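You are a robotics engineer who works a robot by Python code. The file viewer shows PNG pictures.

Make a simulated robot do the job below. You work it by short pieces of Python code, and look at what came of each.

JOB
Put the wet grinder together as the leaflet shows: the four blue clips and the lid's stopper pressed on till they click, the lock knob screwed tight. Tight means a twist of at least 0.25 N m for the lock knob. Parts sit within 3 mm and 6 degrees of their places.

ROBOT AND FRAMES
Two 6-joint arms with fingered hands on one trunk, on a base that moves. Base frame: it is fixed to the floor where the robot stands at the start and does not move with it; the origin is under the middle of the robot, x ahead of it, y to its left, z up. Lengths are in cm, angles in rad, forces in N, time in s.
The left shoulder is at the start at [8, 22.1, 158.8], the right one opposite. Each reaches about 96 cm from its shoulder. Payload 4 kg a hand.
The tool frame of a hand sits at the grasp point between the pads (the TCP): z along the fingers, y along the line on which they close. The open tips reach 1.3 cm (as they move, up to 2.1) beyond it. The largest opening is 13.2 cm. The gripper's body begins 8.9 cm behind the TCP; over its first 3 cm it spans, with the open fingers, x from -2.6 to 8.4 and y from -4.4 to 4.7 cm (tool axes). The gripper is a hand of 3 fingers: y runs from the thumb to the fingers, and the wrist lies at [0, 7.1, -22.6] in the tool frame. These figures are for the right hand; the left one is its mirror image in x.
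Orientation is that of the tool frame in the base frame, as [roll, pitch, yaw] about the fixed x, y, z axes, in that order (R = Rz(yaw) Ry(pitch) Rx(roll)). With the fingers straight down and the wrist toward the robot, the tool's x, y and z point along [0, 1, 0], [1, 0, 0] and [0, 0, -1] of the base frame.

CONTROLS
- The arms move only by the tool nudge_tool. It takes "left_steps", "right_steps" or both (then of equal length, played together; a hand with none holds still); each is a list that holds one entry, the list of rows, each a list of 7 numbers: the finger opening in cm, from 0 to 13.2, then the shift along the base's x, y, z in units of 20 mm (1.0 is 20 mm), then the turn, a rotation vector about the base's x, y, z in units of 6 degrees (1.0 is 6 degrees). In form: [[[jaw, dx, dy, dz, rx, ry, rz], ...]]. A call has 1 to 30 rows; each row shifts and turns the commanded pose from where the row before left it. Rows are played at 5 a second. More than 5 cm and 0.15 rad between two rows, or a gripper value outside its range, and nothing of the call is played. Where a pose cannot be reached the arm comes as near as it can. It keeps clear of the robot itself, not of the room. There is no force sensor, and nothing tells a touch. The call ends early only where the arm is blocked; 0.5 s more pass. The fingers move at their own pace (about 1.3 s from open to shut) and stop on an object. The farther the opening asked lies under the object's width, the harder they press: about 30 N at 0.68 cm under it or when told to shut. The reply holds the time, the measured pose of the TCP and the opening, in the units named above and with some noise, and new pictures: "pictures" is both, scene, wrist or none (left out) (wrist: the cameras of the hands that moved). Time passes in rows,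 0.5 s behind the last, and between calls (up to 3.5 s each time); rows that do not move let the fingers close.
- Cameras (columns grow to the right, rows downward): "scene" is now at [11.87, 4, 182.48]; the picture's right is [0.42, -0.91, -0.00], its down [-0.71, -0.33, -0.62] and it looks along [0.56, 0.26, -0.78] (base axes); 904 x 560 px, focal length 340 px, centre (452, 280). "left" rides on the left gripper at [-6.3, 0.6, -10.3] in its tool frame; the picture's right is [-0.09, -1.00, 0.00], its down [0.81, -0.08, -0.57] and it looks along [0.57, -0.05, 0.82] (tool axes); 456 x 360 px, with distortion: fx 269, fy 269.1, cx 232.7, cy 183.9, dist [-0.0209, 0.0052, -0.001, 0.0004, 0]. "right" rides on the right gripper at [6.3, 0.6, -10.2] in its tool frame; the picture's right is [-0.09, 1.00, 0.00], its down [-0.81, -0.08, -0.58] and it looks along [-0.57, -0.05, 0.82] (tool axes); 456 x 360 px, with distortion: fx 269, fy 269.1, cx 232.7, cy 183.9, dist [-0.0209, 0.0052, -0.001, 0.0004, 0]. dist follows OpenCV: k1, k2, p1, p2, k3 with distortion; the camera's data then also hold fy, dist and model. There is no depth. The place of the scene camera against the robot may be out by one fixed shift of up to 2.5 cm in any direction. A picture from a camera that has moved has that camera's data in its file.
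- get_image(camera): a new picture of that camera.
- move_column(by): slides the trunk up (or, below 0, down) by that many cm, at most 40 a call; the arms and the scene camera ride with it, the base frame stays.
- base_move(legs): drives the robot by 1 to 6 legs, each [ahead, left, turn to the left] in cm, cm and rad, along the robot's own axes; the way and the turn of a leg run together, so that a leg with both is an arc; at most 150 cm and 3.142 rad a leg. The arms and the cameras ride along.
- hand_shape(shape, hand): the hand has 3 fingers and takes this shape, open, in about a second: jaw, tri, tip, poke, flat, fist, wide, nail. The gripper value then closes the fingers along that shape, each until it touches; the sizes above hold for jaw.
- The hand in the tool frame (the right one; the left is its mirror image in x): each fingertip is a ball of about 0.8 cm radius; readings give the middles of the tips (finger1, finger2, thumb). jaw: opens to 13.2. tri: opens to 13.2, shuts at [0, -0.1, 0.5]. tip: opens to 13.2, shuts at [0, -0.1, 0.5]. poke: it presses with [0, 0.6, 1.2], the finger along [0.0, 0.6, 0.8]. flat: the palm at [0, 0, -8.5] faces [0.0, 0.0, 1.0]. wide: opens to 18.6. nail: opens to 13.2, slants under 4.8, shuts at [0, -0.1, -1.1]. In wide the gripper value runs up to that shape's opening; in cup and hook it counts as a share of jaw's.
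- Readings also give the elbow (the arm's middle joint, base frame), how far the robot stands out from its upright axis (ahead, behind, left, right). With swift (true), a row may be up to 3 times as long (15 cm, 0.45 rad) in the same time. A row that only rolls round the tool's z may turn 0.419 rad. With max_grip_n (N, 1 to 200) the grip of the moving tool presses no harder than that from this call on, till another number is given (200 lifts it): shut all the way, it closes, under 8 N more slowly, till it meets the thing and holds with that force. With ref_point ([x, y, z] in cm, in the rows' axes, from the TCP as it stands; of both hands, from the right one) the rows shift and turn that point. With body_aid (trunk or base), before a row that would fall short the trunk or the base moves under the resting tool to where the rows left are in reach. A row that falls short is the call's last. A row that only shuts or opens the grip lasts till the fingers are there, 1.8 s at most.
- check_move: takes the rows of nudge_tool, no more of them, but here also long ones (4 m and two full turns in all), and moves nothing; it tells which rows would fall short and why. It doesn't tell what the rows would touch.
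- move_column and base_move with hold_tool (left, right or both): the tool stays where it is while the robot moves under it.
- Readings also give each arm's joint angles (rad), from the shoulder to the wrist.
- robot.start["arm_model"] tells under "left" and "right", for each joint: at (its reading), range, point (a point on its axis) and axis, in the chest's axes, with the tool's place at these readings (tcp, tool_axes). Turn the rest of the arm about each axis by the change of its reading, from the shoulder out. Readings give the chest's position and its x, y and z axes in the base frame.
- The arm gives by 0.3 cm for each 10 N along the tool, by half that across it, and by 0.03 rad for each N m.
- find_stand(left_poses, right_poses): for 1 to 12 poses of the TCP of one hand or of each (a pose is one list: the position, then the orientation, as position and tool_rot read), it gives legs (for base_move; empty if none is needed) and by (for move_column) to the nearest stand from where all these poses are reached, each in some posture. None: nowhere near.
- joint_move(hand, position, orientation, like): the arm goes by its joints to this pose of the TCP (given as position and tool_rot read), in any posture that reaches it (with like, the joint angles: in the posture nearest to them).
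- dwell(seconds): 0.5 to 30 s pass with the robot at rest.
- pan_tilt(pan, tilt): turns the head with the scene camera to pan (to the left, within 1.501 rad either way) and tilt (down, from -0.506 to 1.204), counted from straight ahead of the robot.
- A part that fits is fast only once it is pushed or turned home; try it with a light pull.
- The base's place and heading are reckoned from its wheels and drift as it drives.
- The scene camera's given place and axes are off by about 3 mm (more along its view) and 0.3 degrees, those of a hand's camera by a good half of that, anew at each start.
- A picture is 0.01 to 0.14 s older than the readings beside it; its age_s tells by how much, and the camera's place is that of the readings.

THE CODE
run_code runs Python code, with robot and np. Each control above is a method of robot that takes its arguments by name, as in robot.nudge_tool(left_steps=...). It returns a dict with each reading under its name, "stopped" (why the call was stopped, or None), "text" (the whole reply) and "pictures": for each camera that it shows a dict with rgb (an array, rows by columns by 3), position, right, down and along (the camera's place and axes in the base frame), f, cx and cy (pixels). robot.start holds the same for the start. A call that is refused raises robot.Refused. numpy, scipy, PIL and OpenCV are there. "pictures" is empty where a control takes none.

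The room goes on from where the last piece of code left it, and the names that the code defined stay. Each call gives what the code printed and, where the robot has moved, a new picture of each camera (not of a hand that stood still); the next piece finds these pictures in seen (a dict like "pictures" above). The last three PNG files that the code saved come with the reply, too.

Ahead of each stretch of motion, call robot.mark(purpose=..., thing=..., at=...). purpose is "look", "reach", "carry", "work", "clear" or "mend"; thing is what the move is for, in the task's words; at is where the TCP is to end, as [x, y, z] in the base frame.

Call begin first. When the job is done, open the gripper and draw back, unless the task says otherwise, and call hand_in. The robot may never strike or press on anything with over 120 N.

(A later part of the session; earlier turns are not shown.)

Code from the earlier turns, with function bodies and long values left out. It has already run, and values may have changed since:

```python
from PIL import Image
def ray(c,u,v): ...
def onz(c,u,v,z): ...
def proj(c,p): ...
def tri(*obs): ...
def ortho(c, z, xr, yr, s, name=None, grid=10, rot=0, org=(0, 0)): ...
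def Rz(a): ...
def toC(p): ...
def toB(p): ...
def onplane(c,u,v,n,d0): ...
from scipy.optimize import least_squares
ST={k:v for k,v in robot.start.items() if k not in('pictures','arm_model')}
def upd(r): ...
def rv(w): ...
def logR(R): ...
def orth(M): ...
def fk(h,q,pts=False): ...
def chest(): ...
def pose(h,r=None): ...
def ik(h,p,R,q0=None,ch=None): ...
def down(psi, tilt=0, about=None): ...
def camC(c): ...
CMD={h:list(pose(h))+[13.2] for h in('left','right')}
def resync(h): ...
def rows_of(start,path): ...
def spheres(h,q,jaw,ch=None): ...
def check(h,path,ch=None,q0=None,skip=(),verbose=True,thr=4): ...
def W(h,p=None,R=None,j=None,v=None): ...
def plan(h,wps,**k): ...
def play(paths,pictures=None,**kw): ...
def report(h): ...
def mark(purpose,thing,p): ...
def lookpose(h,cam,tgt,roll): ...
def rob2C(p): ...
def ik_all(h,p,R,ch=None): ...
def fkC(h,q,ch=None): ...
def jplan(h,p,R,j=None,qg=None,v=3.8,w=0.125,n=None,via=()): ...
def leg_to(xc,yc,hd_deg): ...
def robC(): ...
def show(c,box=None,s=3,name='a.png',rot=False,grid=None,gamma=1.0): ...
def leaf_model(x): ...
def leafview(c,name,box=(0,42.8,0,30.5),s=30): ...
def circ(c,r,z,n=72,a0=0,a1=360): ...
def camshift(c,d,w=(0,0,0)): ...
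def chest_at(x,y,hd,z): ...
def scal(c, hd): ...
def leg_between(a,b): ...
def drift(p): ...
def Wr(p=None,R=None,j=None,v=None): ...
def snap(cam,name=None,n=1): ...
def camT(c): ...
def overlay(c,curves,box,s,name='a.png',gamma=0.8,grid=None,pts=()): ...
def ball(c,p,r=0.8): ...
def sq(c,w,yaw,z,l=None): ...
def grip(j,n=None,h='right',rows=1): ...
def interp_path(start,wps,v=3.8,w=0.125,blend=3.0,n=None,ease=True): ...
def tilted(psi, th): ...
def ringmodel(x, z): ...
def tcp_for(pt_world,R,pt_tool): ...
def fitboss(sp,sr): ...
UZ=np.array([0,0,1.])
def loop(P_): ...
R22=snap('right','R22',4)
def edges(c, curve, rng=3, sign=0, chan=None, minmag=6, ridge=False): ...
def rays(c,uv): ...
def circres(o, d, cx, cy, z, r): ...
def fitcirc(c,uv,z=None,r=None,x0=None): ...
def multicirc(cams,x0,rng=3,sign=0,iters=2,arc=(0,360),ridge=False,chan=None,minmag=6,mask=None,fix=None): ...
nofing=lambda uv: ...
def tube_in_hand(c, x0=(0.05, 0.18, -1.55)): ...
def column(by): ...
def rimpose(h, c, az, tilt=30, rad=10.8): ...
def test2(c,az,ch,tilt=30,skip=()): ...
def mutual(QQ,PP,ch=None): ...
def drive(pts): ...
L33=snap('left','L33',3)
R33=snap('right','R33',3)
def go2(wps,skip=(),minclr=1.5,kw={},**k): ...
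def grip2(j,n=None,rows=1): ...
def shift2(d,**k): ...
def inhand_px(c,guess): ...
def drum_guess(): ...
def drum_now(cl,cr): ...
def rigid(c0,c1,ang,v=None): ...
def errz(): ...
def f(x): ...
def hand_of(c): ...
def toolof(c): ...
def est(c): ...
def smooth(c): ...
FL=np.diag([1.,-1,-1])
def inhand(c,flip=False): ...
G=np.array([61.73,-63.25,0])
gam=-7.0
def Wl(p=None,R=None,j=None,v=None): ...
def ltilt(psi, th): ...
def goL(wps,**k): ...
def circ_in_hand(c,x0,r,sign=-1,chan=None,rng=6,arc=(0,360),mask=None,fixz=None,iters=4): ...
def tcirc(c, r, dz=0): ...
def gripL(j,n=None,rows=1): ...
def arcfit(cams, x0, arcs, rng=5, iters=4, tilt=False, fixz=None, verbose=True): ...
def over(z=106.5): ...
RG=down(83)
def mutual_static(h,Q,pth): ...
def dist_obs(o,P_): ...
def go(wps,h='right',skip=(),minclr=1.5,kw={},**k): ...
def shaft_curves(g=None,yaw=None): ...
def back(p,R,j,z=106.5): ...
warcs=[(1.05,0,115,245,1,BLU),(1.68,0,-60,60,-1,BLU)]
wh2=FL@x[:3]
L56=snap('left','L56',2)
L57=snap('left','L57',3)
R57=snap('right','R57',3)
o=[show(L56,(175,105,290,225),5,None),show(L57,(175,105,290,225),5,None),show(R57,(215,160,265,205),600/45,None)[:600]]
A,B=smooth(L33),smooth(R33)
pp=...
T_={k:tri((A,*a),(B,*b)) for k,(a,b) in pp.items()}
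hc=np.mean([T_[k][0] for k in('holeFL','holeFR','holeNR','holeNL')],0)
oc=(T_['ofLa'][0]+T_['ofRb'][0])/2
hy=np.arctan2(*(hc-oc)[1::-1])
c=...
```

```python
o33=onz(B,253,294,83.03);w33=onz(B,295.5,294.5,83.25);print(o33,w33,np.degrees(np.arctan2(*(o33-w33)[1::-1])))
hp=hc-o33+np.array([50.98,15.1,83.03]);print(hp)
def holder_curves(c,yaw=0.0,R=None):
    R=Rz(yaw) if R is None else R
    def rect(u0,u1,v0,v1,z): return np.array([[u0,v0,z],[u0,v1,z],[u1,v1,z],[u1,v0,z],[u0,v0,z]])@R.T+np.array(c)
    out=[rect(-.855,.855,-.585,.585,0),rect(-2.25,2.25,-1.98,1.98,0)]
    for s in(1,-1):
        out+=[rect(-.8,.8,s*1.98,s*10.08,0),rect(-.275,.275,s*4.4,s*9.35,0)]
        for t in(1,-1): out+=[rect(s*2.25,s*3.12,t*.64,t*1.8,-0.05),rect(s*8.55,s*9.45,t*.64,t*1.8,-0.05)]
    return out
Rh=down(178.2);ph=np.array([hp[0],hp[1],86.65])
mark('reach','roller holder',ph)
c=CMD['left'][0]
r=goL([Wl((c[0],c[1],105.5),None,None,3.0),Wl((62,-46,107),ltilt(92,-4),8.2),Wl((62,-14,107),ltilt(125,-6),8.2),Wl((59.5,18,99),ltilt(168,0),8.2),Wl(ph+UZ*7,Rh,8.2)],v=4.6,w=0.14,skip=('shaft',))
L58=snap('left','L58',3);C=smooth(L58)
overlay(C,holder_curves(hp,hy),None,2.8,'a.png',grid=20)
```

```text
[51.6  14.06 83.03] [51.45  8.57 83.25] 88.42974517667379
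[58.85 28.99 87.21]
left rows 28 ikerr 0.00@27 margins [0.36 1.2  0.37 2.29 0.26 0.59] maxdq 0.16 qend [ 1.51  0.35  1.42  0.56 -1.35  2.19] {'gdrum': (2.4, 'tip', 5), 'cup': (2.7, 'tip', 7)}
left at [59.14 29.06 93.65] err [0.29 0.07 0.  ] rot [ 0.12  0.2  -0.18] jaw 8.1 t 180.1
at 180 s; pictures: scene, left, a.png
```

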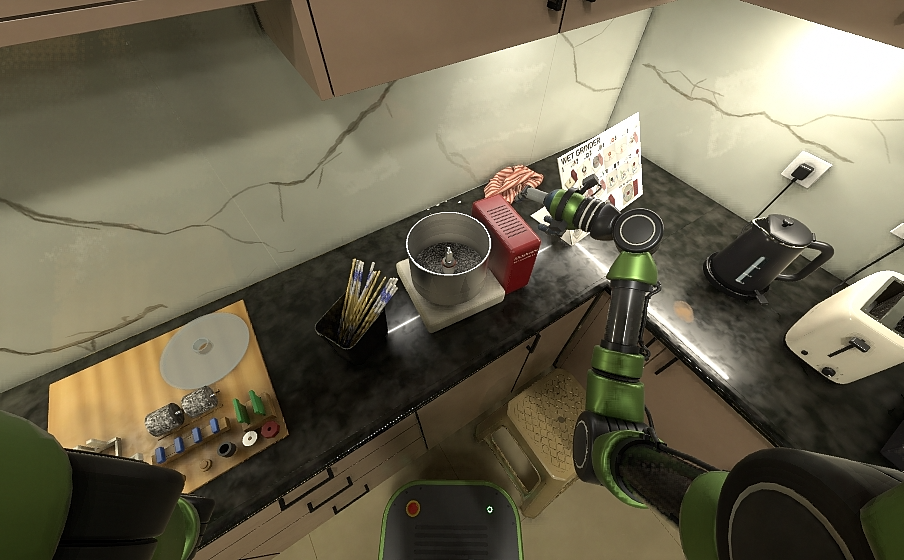

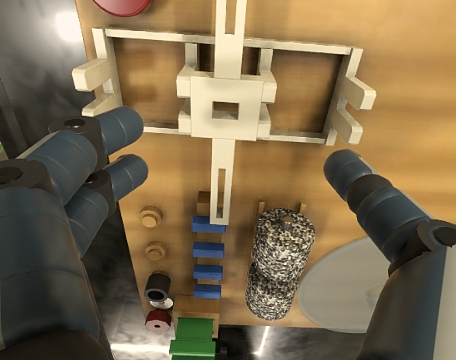

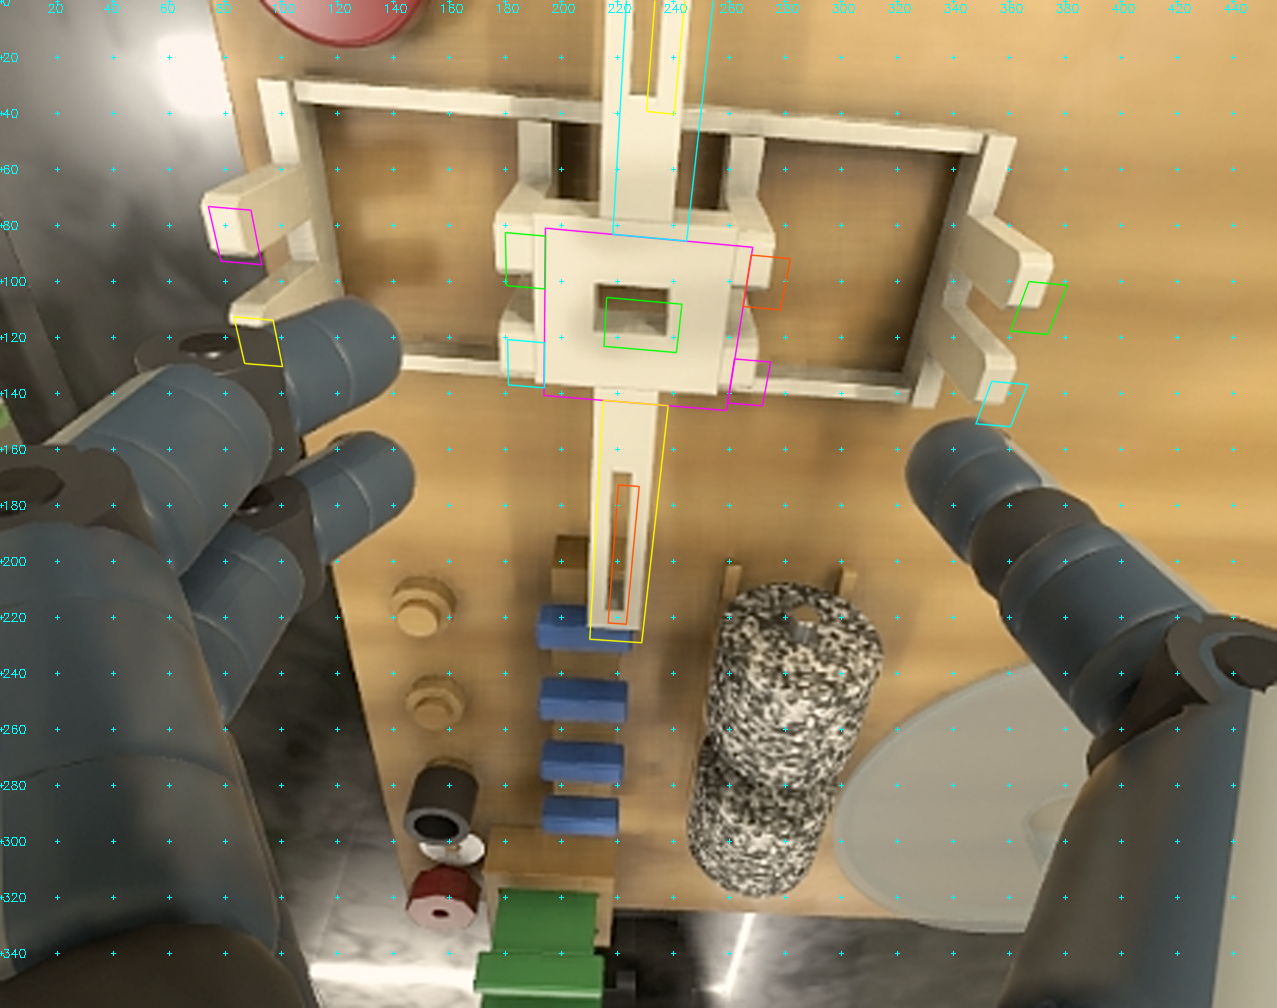

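```python
def posefit(cams,p0,R0,segs,rng=3,iters=4,sig=(9,9,9,1,1,1),chan=None,minmag=4,verbose=True):
    # segs: (a,b,sign) in the part's frame; sig: prior sd of x,y,z (cm) and of the turns (rad)
    x=np.zeros(6);sig=np.array(sig,float)
    def tf(x,P_): return np.array(P_,float)@(rv(x[3:])@R0).T+p0+x[:3]
    for it in range(iters):
        data=[]
        for ci,c in enumerate(cams):
            for sg in (segs[ci] if isinstance(segs,dict) else segs):
                a,b=np.array(sg[0],float),np.array(sg[1],float)
                L=np.linalg.norm(np.diff(proj(c,tf(x,[a,b])),axis=0));n=int(np.clip(L/2.5,3,25))
                uv=edges(c,tf(x,a+(b-a)*np.linspace(0.1,0.9,n)[:,None]),rng if it<2 else 1.5,sg[2],sg[3] if len(sg)>3 else chan,minmag)
                if len(uv): data.append((a,b)+rays(c,uv))
        def f(x):
            res=[]
            for a,b,o,d in data:
                A_,B_=tf(x,[a,b]);nn=np.cross(A_-o,B_-o);res.append(d@nn/np.linalg.norm(nn)*269)
            return np.concatenate(res)
        w=np.ones(len(f(x)))
        for k in range(4):
            s=least_squares(lambda x:np.r_[f(x)*w/0.3/3,x/sig],x);x=s.x;w=1/np.sqrt(1+(f(x)/0.4)**2)
    p,R=p0+x[:3],rv(x[3:])@R0
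    if verbose: print('posefit',p,'turn',np.degrees(x[3:]),'n',len(w),'med %.2f'%np.median(np.abs(f(x))))
    return p,R
def ptfit(c,P_,uv,p0,R0,sig=(9,9,9,1,1,1)):
    s=least_squares(lambda x:np.r_[((proj(c,np.array(P_,float)@(rv(x[3:])@R0).T+p0+x[:3])-uv)/0.5).ravel(),x/np.array(sig)],np.zeros(6))
    print('ptfit',p0+s.x[:3],np.degrees(s.x[3:]),'max',np.abs(s.fun[:-6]).max()*0.5);return p0+s.x[:3],rv(s.x[3:])@R0
p1,R1=ptfit(C,[(-.855,.585,0),(.855,.585,0),(-.275,4.4,0),(-.8,-10.08,0),(.8,-10.08,0),(9.45,.64,-.05),(-9.45,.64,-.05),(-2.25,-1.98,0),(2.25,-1.98,0)],
  [(212,100.7),(239,102.5),(224.5,33.2),(209.7,223.3),(227.7,224),(369,110),(74.5,90),(190.5,136.5),(255.5,139.8)],hp,Rz(hy),sig=(9,9,0.15,1e-3,1e-3,1))
overlay(C,holder_curves(p1,R=R1),(60,0,390,240),4,'a.png')
```

```text
ptfit [58.56 29.25 86.94] [0.01 0.03 1.13] max 0.7640999950692162
at 180 s; pictures: a.png
```

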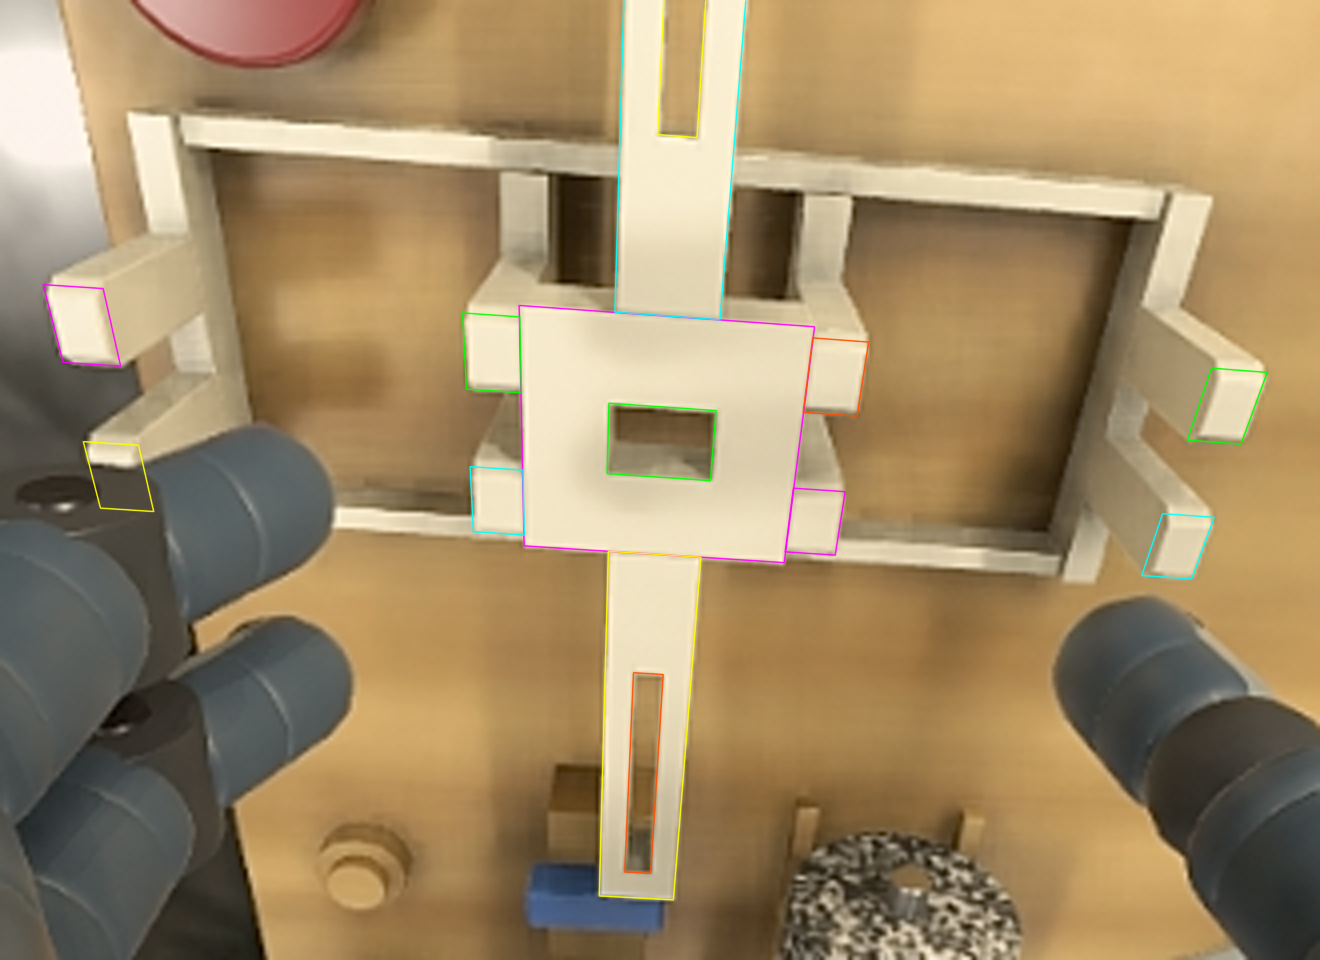

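```python
Rh=down(180-0.63);e=est(L58)[0]-CMD['left'][0];print(e)
p=tcp_for((p1[0],p1[1],87.05),Rh,(-0.1,0,-0.55))-e*0.7
r=goL([Wl(p+UZ*3.5,Rh),Wl(p,Rh,None,1.5)],v=2.0,skip=('counter',),blend=1.5)
L59=snap('left','L59',2);H=inhand(L59)
RHT=np.array([[0,1.,0],[1,0,0],[0,0,-1]]).T  # holder axes (u,v,z) in the tool frame
RHT=down(180).T@np.eye(3)
overlay(H,holder_curves((-0.1,0,-0.55),R=RHT),(60,0,400,360),3,'a.png')
```

```text
[0.3  0.16 0.04]
left rows 6 ikerr 0.00@5 margins [0.35 1.48 1.15 2.27 0.66 0.81] maxdq 0.04 qend [ 1.51  0.33  1.24  0.59 -1.18  2.09] {}
left at [58.5  29.05 86.66] err [0.15 0.01 0.19] rot [ 0.06  0.26 -0.32] jaw 8.1 t 181.7
at 182 s; pictures: scene, left, a.png
```

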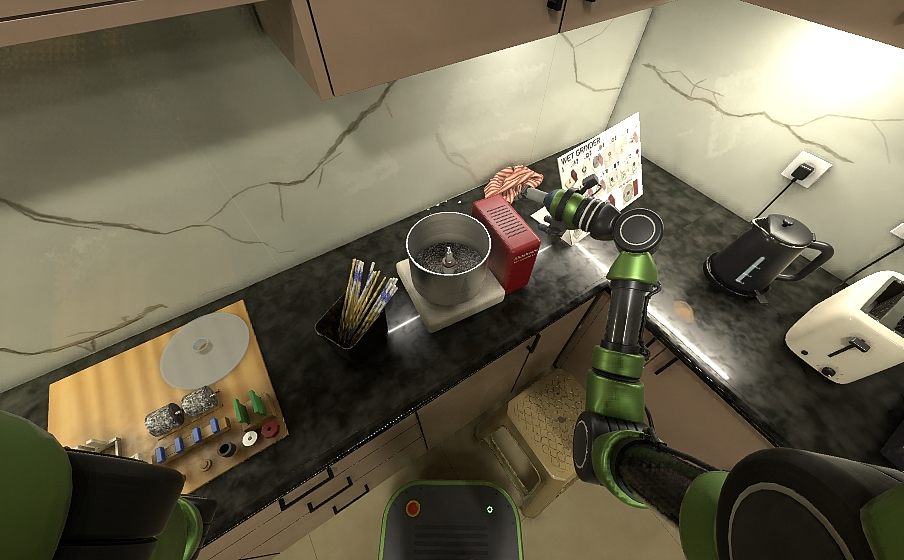

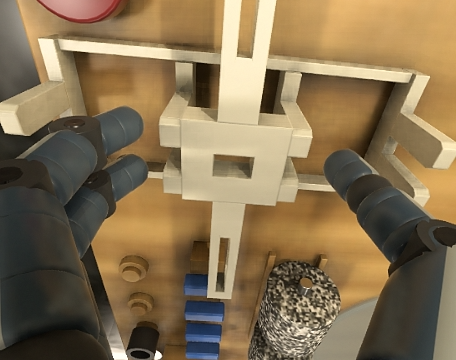

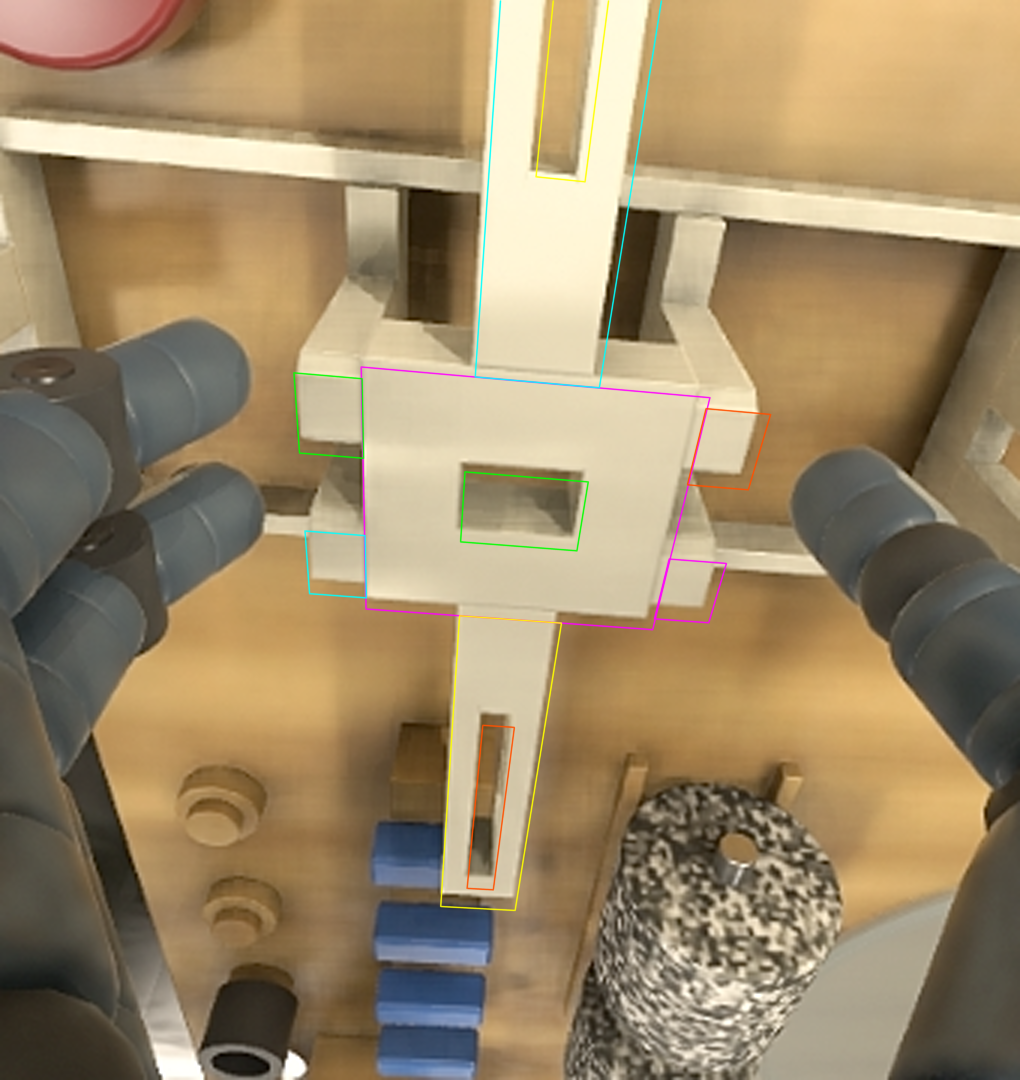

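```python
r=goL([Wl(CMD['left'][0]-UZ*0.4)],v=0.5,skip=('counter',),n=1)
r=gripL(0,12)
mark('carry','roller holder',G+UZ*96.2)
r=goL([Wl(CMD['left'][0]+UZ*4)],v=1.5,skip=('counter',),blend=1.5)
L60=snap('left','L60',3);H=inhand(L60);print(ST['left_gripper_width'],ST['left_fingertips'])
overlay(H,holder_curves((-0.1,0,-0.6),R=RHT),(0,0,456,360),3,'a.png',grid=20)
```

```text
left rows 1 ikerr 0.00@0 margins [0.35 1.49 1.19 2.27 0.84 0.92] maxdq 0.00 qend [ 1.51  0.34  1.23  0.59 -1.17  2.08] {}
left at [58.52 29.13 86.18] err [0.17 0.1  0.11] rot [ 0.06  0.26 -0.32] jaw 8.1 t 182.2
grip 5.07 [[-1.23, 3.39, 0.51], [1.2, 3.42, 0.56], [-0.01, -3.2, 0.29]] None t 184.0
left rows 4 ikerr 0.00@3 margins [0.35 1.48 1.21 2.27 0.74 0.85] maxdq 0.05 qend [ 1.51  0.33  1.35  0.57 -1.27  2.15] {}
left at [58.59 29.02 90.19] err [ 0.24 -0.02  0.12] rot [ 0.12  0.26 -0.32] jaw 5.09 t 185.4
5.09 [[-1.23, 3.39, 0.51], [1.2, 3.42, 0.56], [-0.01, -3.2, 0.29]]
at 185 s; pictures: scene, left, a.png
```

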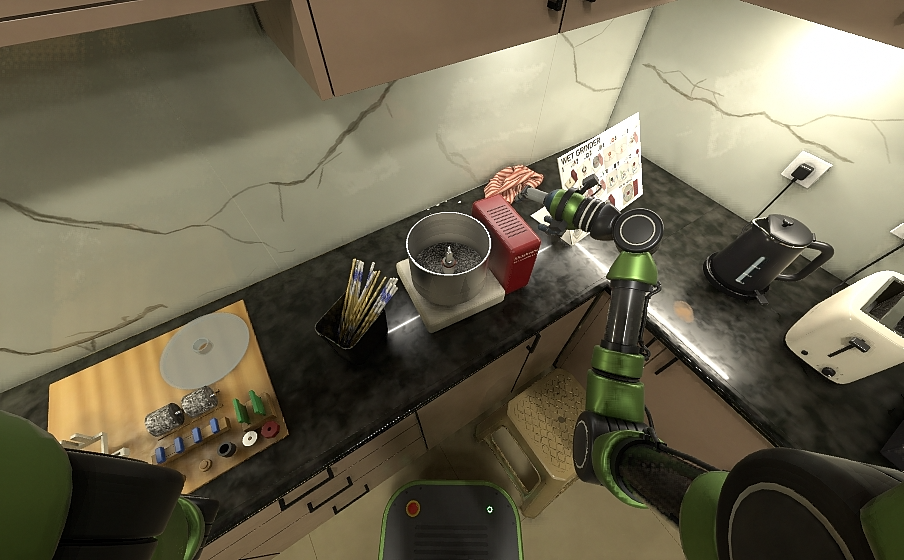

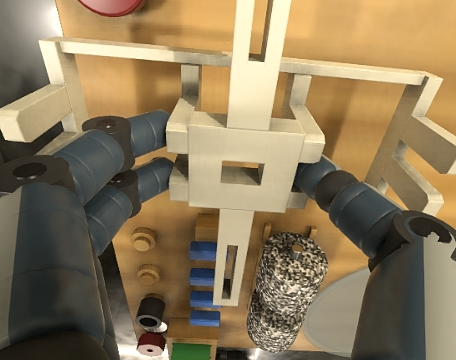

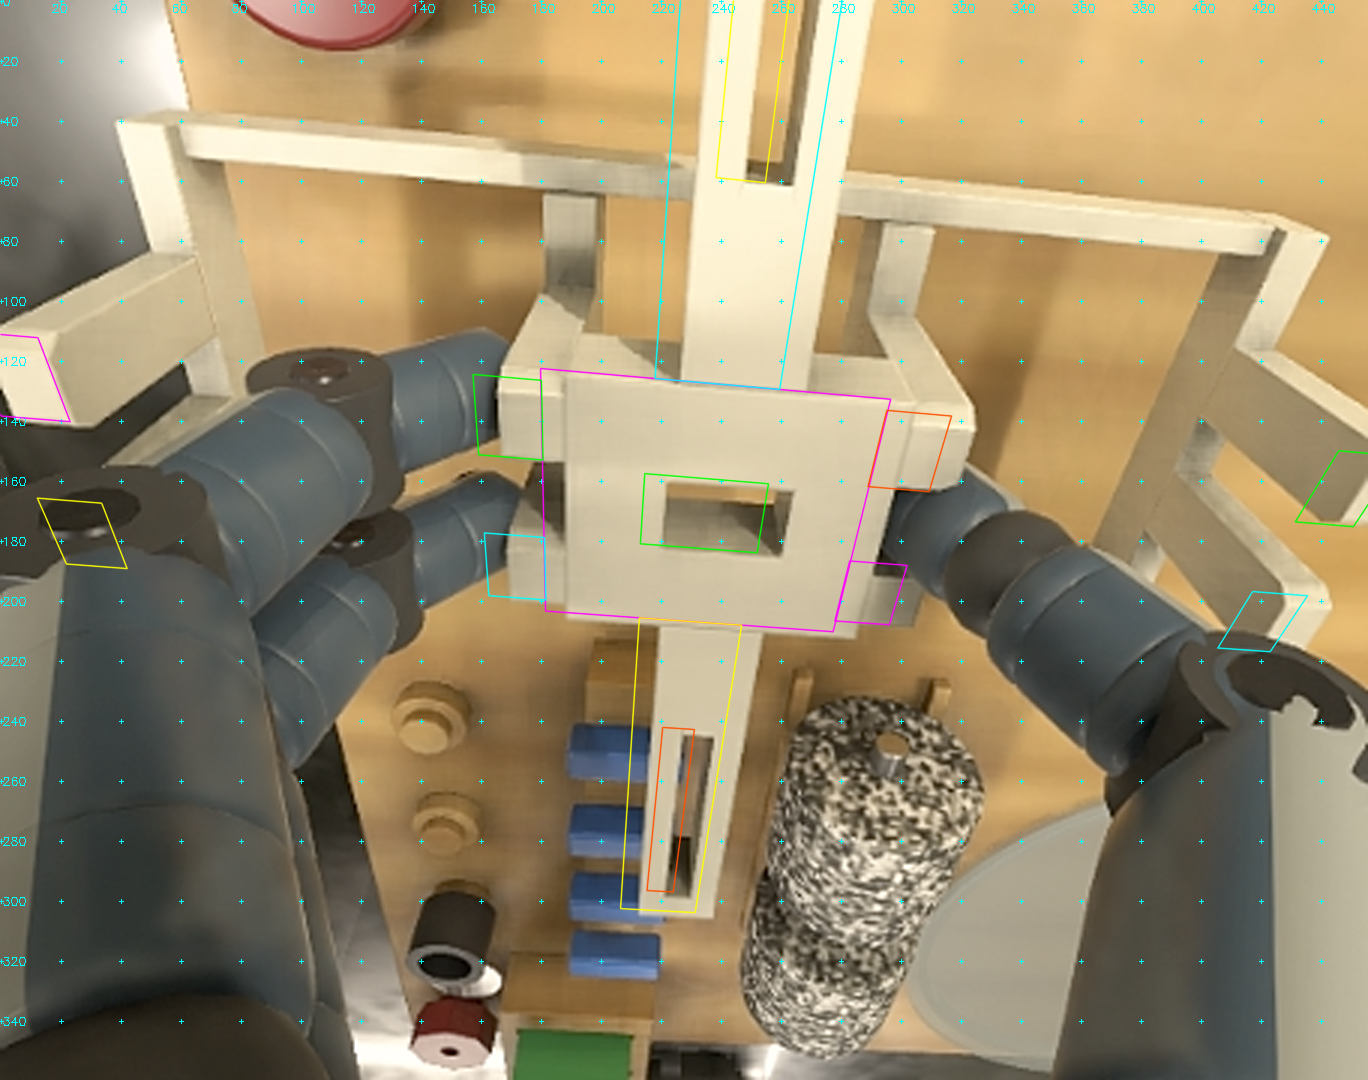

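```python
HP=[(-.855,.585,0),(.855,.585,0),(.855,-.585,0),(-.855,-.585,0),(-.275,4.4,-0.1),(.275,4.4,-0.1),(-.8,-10.08,-0.1),(.8,-10.08,-0.1),(-8.55,.64,-.1),(8.55,.64,-0.1),(-2.25,-1.98,0),(2.25,-1.98,0),(-9.42,3.8,-3.8),(9.42,3.8,-3.8)]
uv=[(221.3,160.3),(264.3,163.3),(260,185),(220.5,182.3),(248.3,60.5),(263.7,61.7),(213,304),(237,305.5),(25,141.5),(438,173.5),(188,205.7),(284.3,212.3),(38.5,40),(442.5,79)]
hh,hR=ptfit(H,HP,uv,np.array([-0.1,-0.3,-0.6]),RHT)
HS=[((-.855,.585,0),(.855,.585,0),0),((-.855,.585,0),(-.855,-.585,0),0),((.855,.585,0),(.855,-.585,0),0),((-2.25,-1.98,0),(-1,-1.98,0),0),((2.25,-1.98,0),(1,-1.98,0),0),
 ((-.8,-2.2,-.1),(-.8,-10,-.1),0),((.8,-2.2,-.1),(.8,-10,-.1),0),((-.8,4.2,-.1),(-.8,5.8,-.1),0),((.8,4.2,-.1),(.8,5.8,-.1),0),((-.8,-10.08,-.1),(.8,-10.08,-.1),0)]
overlay(H,holder_curves(hh,R=hR),(0,0,456,360),3,'a.png')
print(hR)
```

```text
ptfit [-0.11 -0.32 -0.75] [-0.32  0.37 -0.11] max 3.829957067024907
[[-0.   -1.   -0.01]
 [-1.    0.   -0.01]
 [ 0.01  0.01 -1.  ]]
at 185 s; pictures: a.png
```

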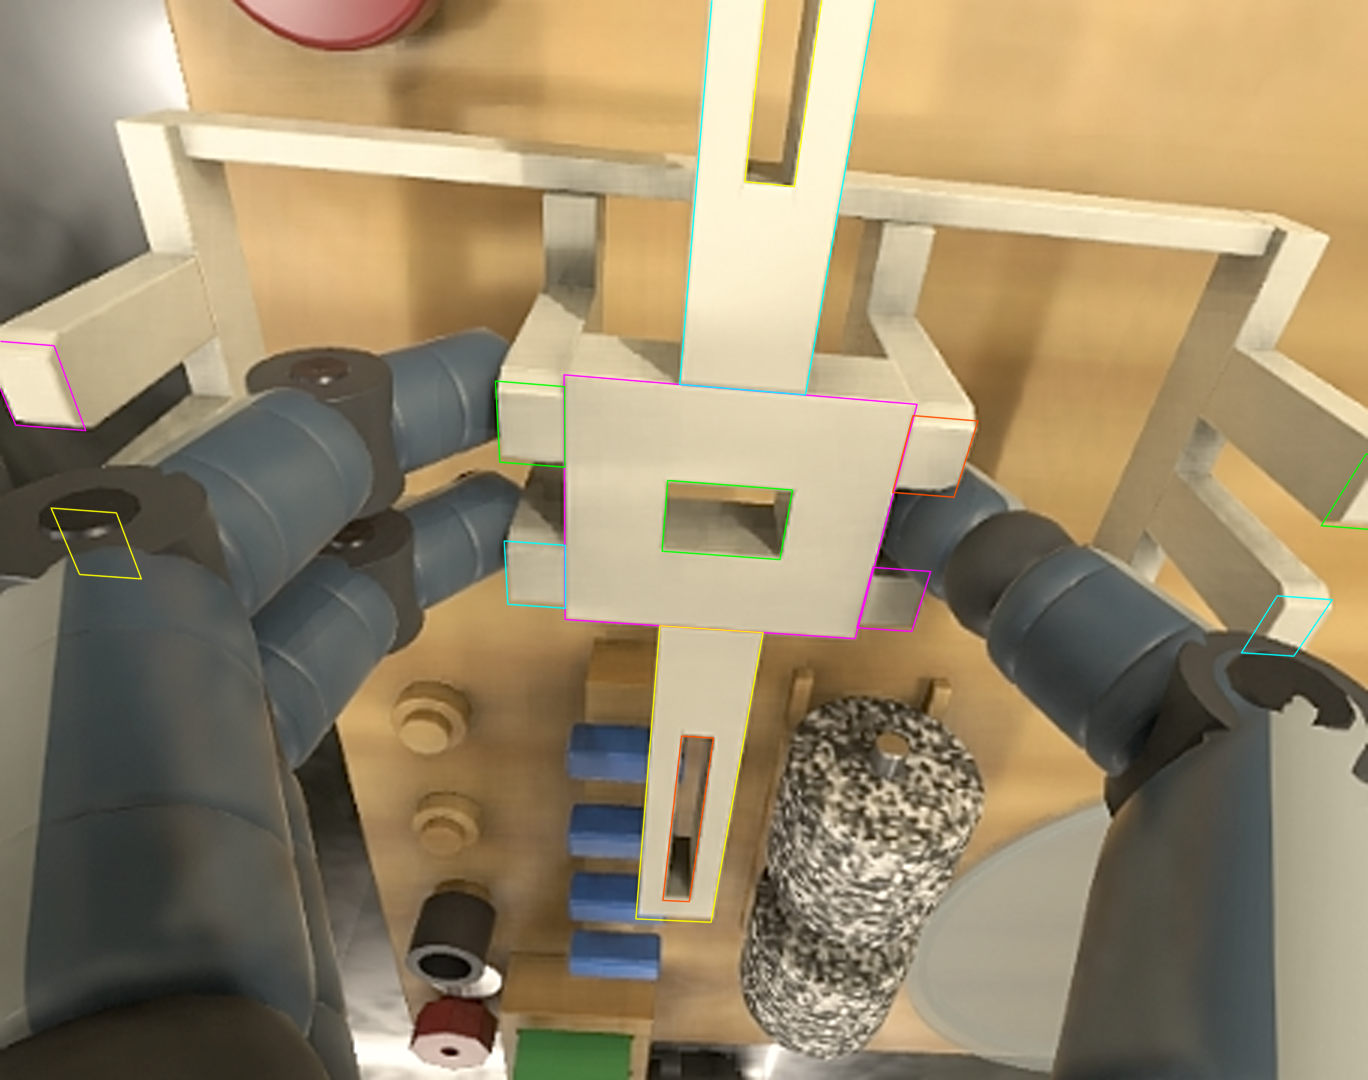

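```python
GL=np.array([61.95,-63.40,0])   # shaft axis as the left camera sees it with the hand at yaw 83
RH=Rz(np.radians(gam-90))@hR.T
print(np.degrees(logR(RH@RG.T)))
eL=np.array([0.22,-0.1,0.15])
c=CMD['left'][0]
pH=lambda z:tcp_for(GL+UZ*z,RH,hh)
r=goL([Wl(c+[0.5,-2,10],down(174)),Wl((63,6,109.3),ltilt(150,-3)),Wl((64,-20,109.3),ltilt(120,-4)),Wl((62.5,-48,109.3),ltilt(92,-1)),Wl(pH(109.6)-eL,RH),Wl(pH(108.7)-eL,RH,None,1.0)],v=4.0,w=0.12,skip=('shaft',))
L61=snap('left','L61',3);R61=snap('right','R61',3);C=smooth(L61);p_,R_=est(L61);print(ST['left_gripper_width'],'hub',p_+R_@hh,np.degrees(logR(R_@RH.T)))
overlay(C,holder_curves(p_+R_@hh,R=R_@hR)+[circ(GL,1.87,93.85),circ(GL,10.58,90.0),circ(GL,10.6,102.4)],(0,0,456,360),3,'a.png')
overlay(smooth(R61),holder_curves(G+UZ*(p_+R_@hh)[2],R=R_@hR)+[circ(G,10.6,102.4)],(90,70,300,290),5,'b.png')
```

```text
[-0.36 -0.32 -0.11]
left rows 30 ikerr 0.00@28 margins [0.35 1.32 0.39 2.28 0.18 0.53] maxdq 0.12 qend [-0.23  0.73  1.2   0.52 -1.45  2.34] {'cabR': (3.1, 'wrist', 23)}
left at [ 61.87 -63.04 107.91] err [ 0.21 -0.07  0.11] rot [-0.16  0.1  -0.16] jaw 5.07 t 192.5
5.07 hub [ 62.   -63.34 108.57] [-0.19  0.06 -0.14]
at 192 s; pictures: scene, left, a.png, b.png
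```

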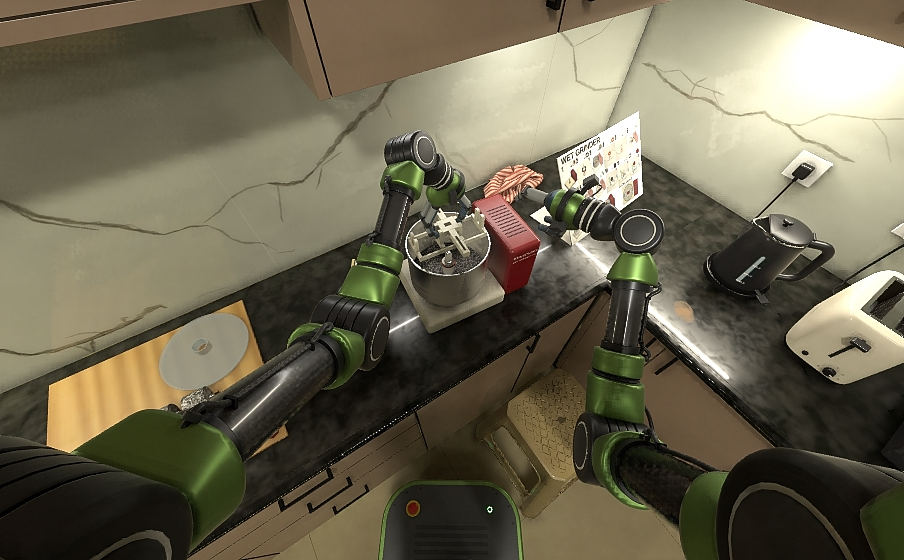

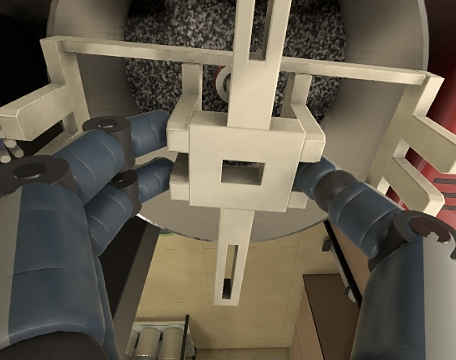

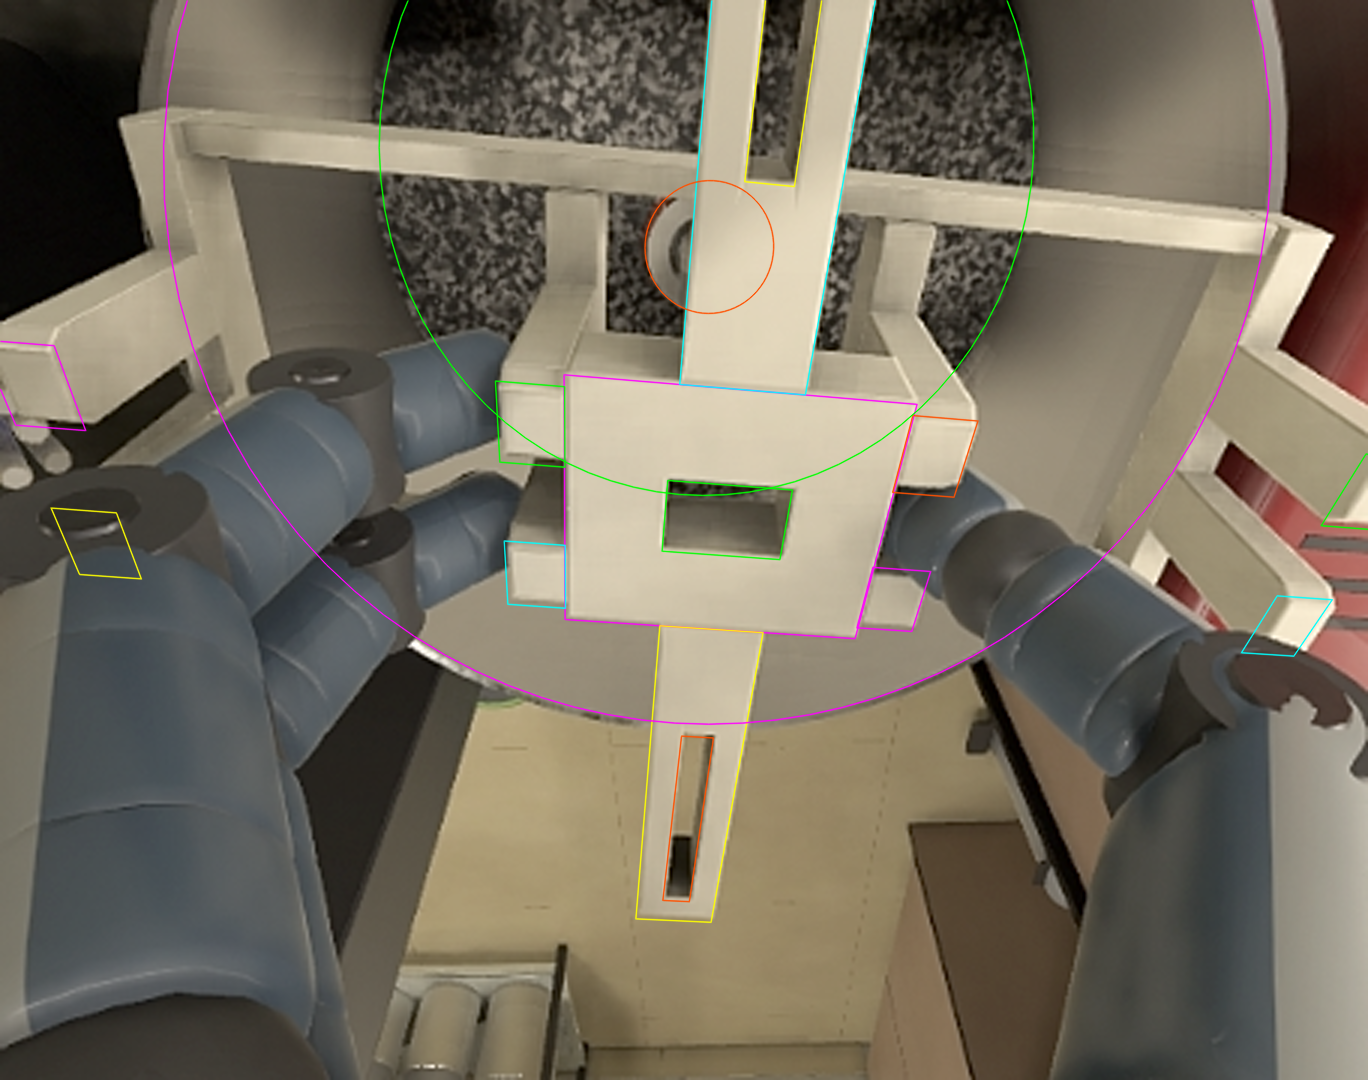

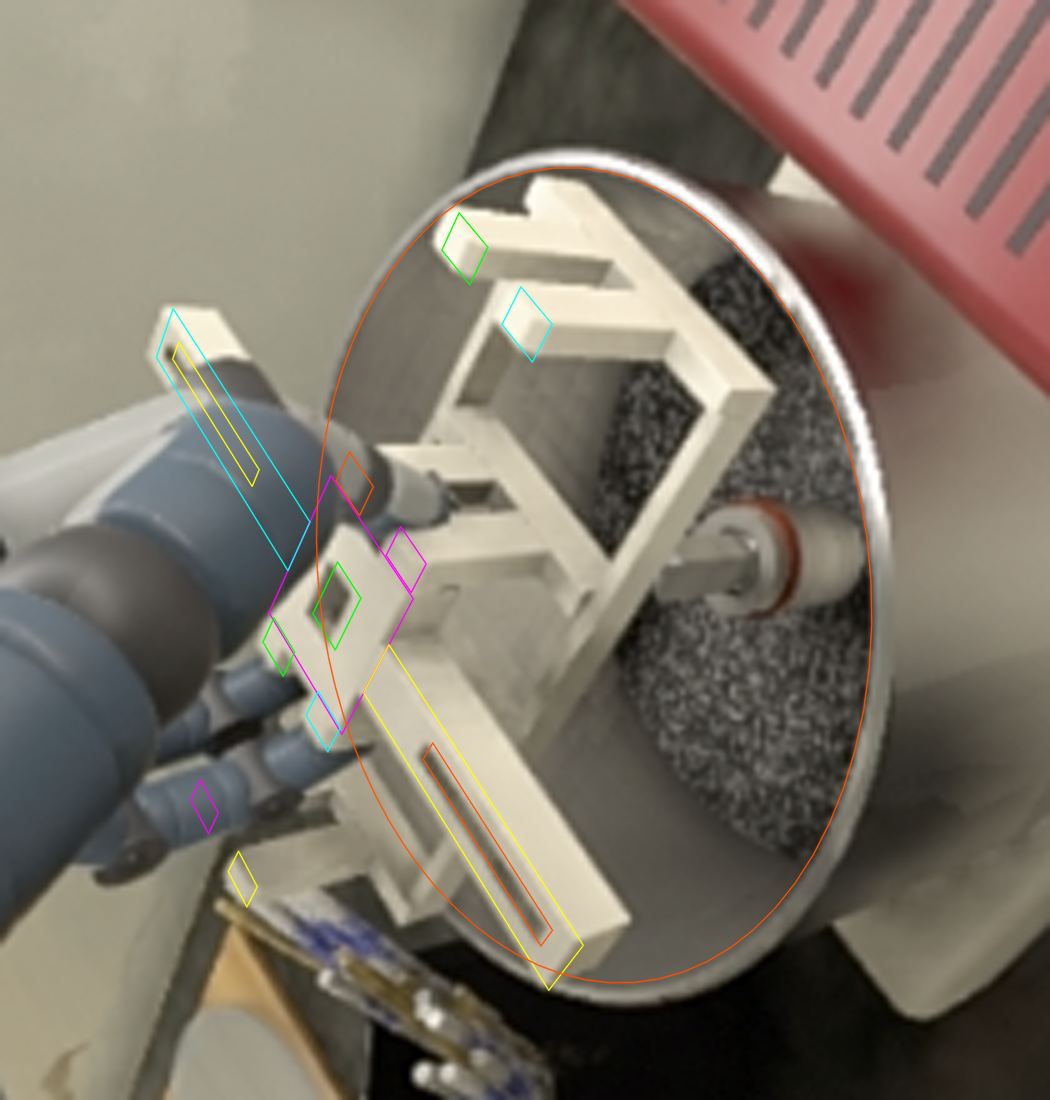

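```python
r=goL([Wl(CMD['left'][0]+[-0.05,-0.03,-6.7])],v=1.3,skip=('shaft',),blend=2)
L62=snap('left','L62',4);R62=snap('right','R62',4);C=smooth(L62);p_,R_=est(L62);hub=p_+R_@hh;print(ST['left_gripper_width'],'hub',hub,np.degrees(logR(R_@RH.T)))
overlay(C,holder_curves(hub,R=R_@hR)[:2]+[circ(GL,1.87,93.85),circ(GL,1.68,94.45),circ(GL,0.31,99.95)],(170,60,320,220),6.5,'a.png',grid=10,gamma=0.7)
overlay(smooth(R62),holder_curves(G+UZ*hub[2],R=R_@hR)+[circ(G,1.87,93.85),circ(G,1.68,94.45)],(150,100,280,270),6.5,'b.png',grid=10)
```

```text
left rows 7 ikerr 0.00@6 margins [1.64 1.44 1.04 2.33 0.56 0.67] maxdq 0.03 qend [-0.23  0.69  1.08  0.54 -1.31  2.25] {}
left at [ 61.88 -62.98 101.09] err [ 0.26  0.02 -0.01] rot [-0.22  0.11 -0.04] jaw 5.07 t 194.3
5.07 hub [ 61.91 -63.28 101.88] [-0.19  0.04 -0.1 ]
at 194 s; pictures: scene, left, a.png, b.png
```

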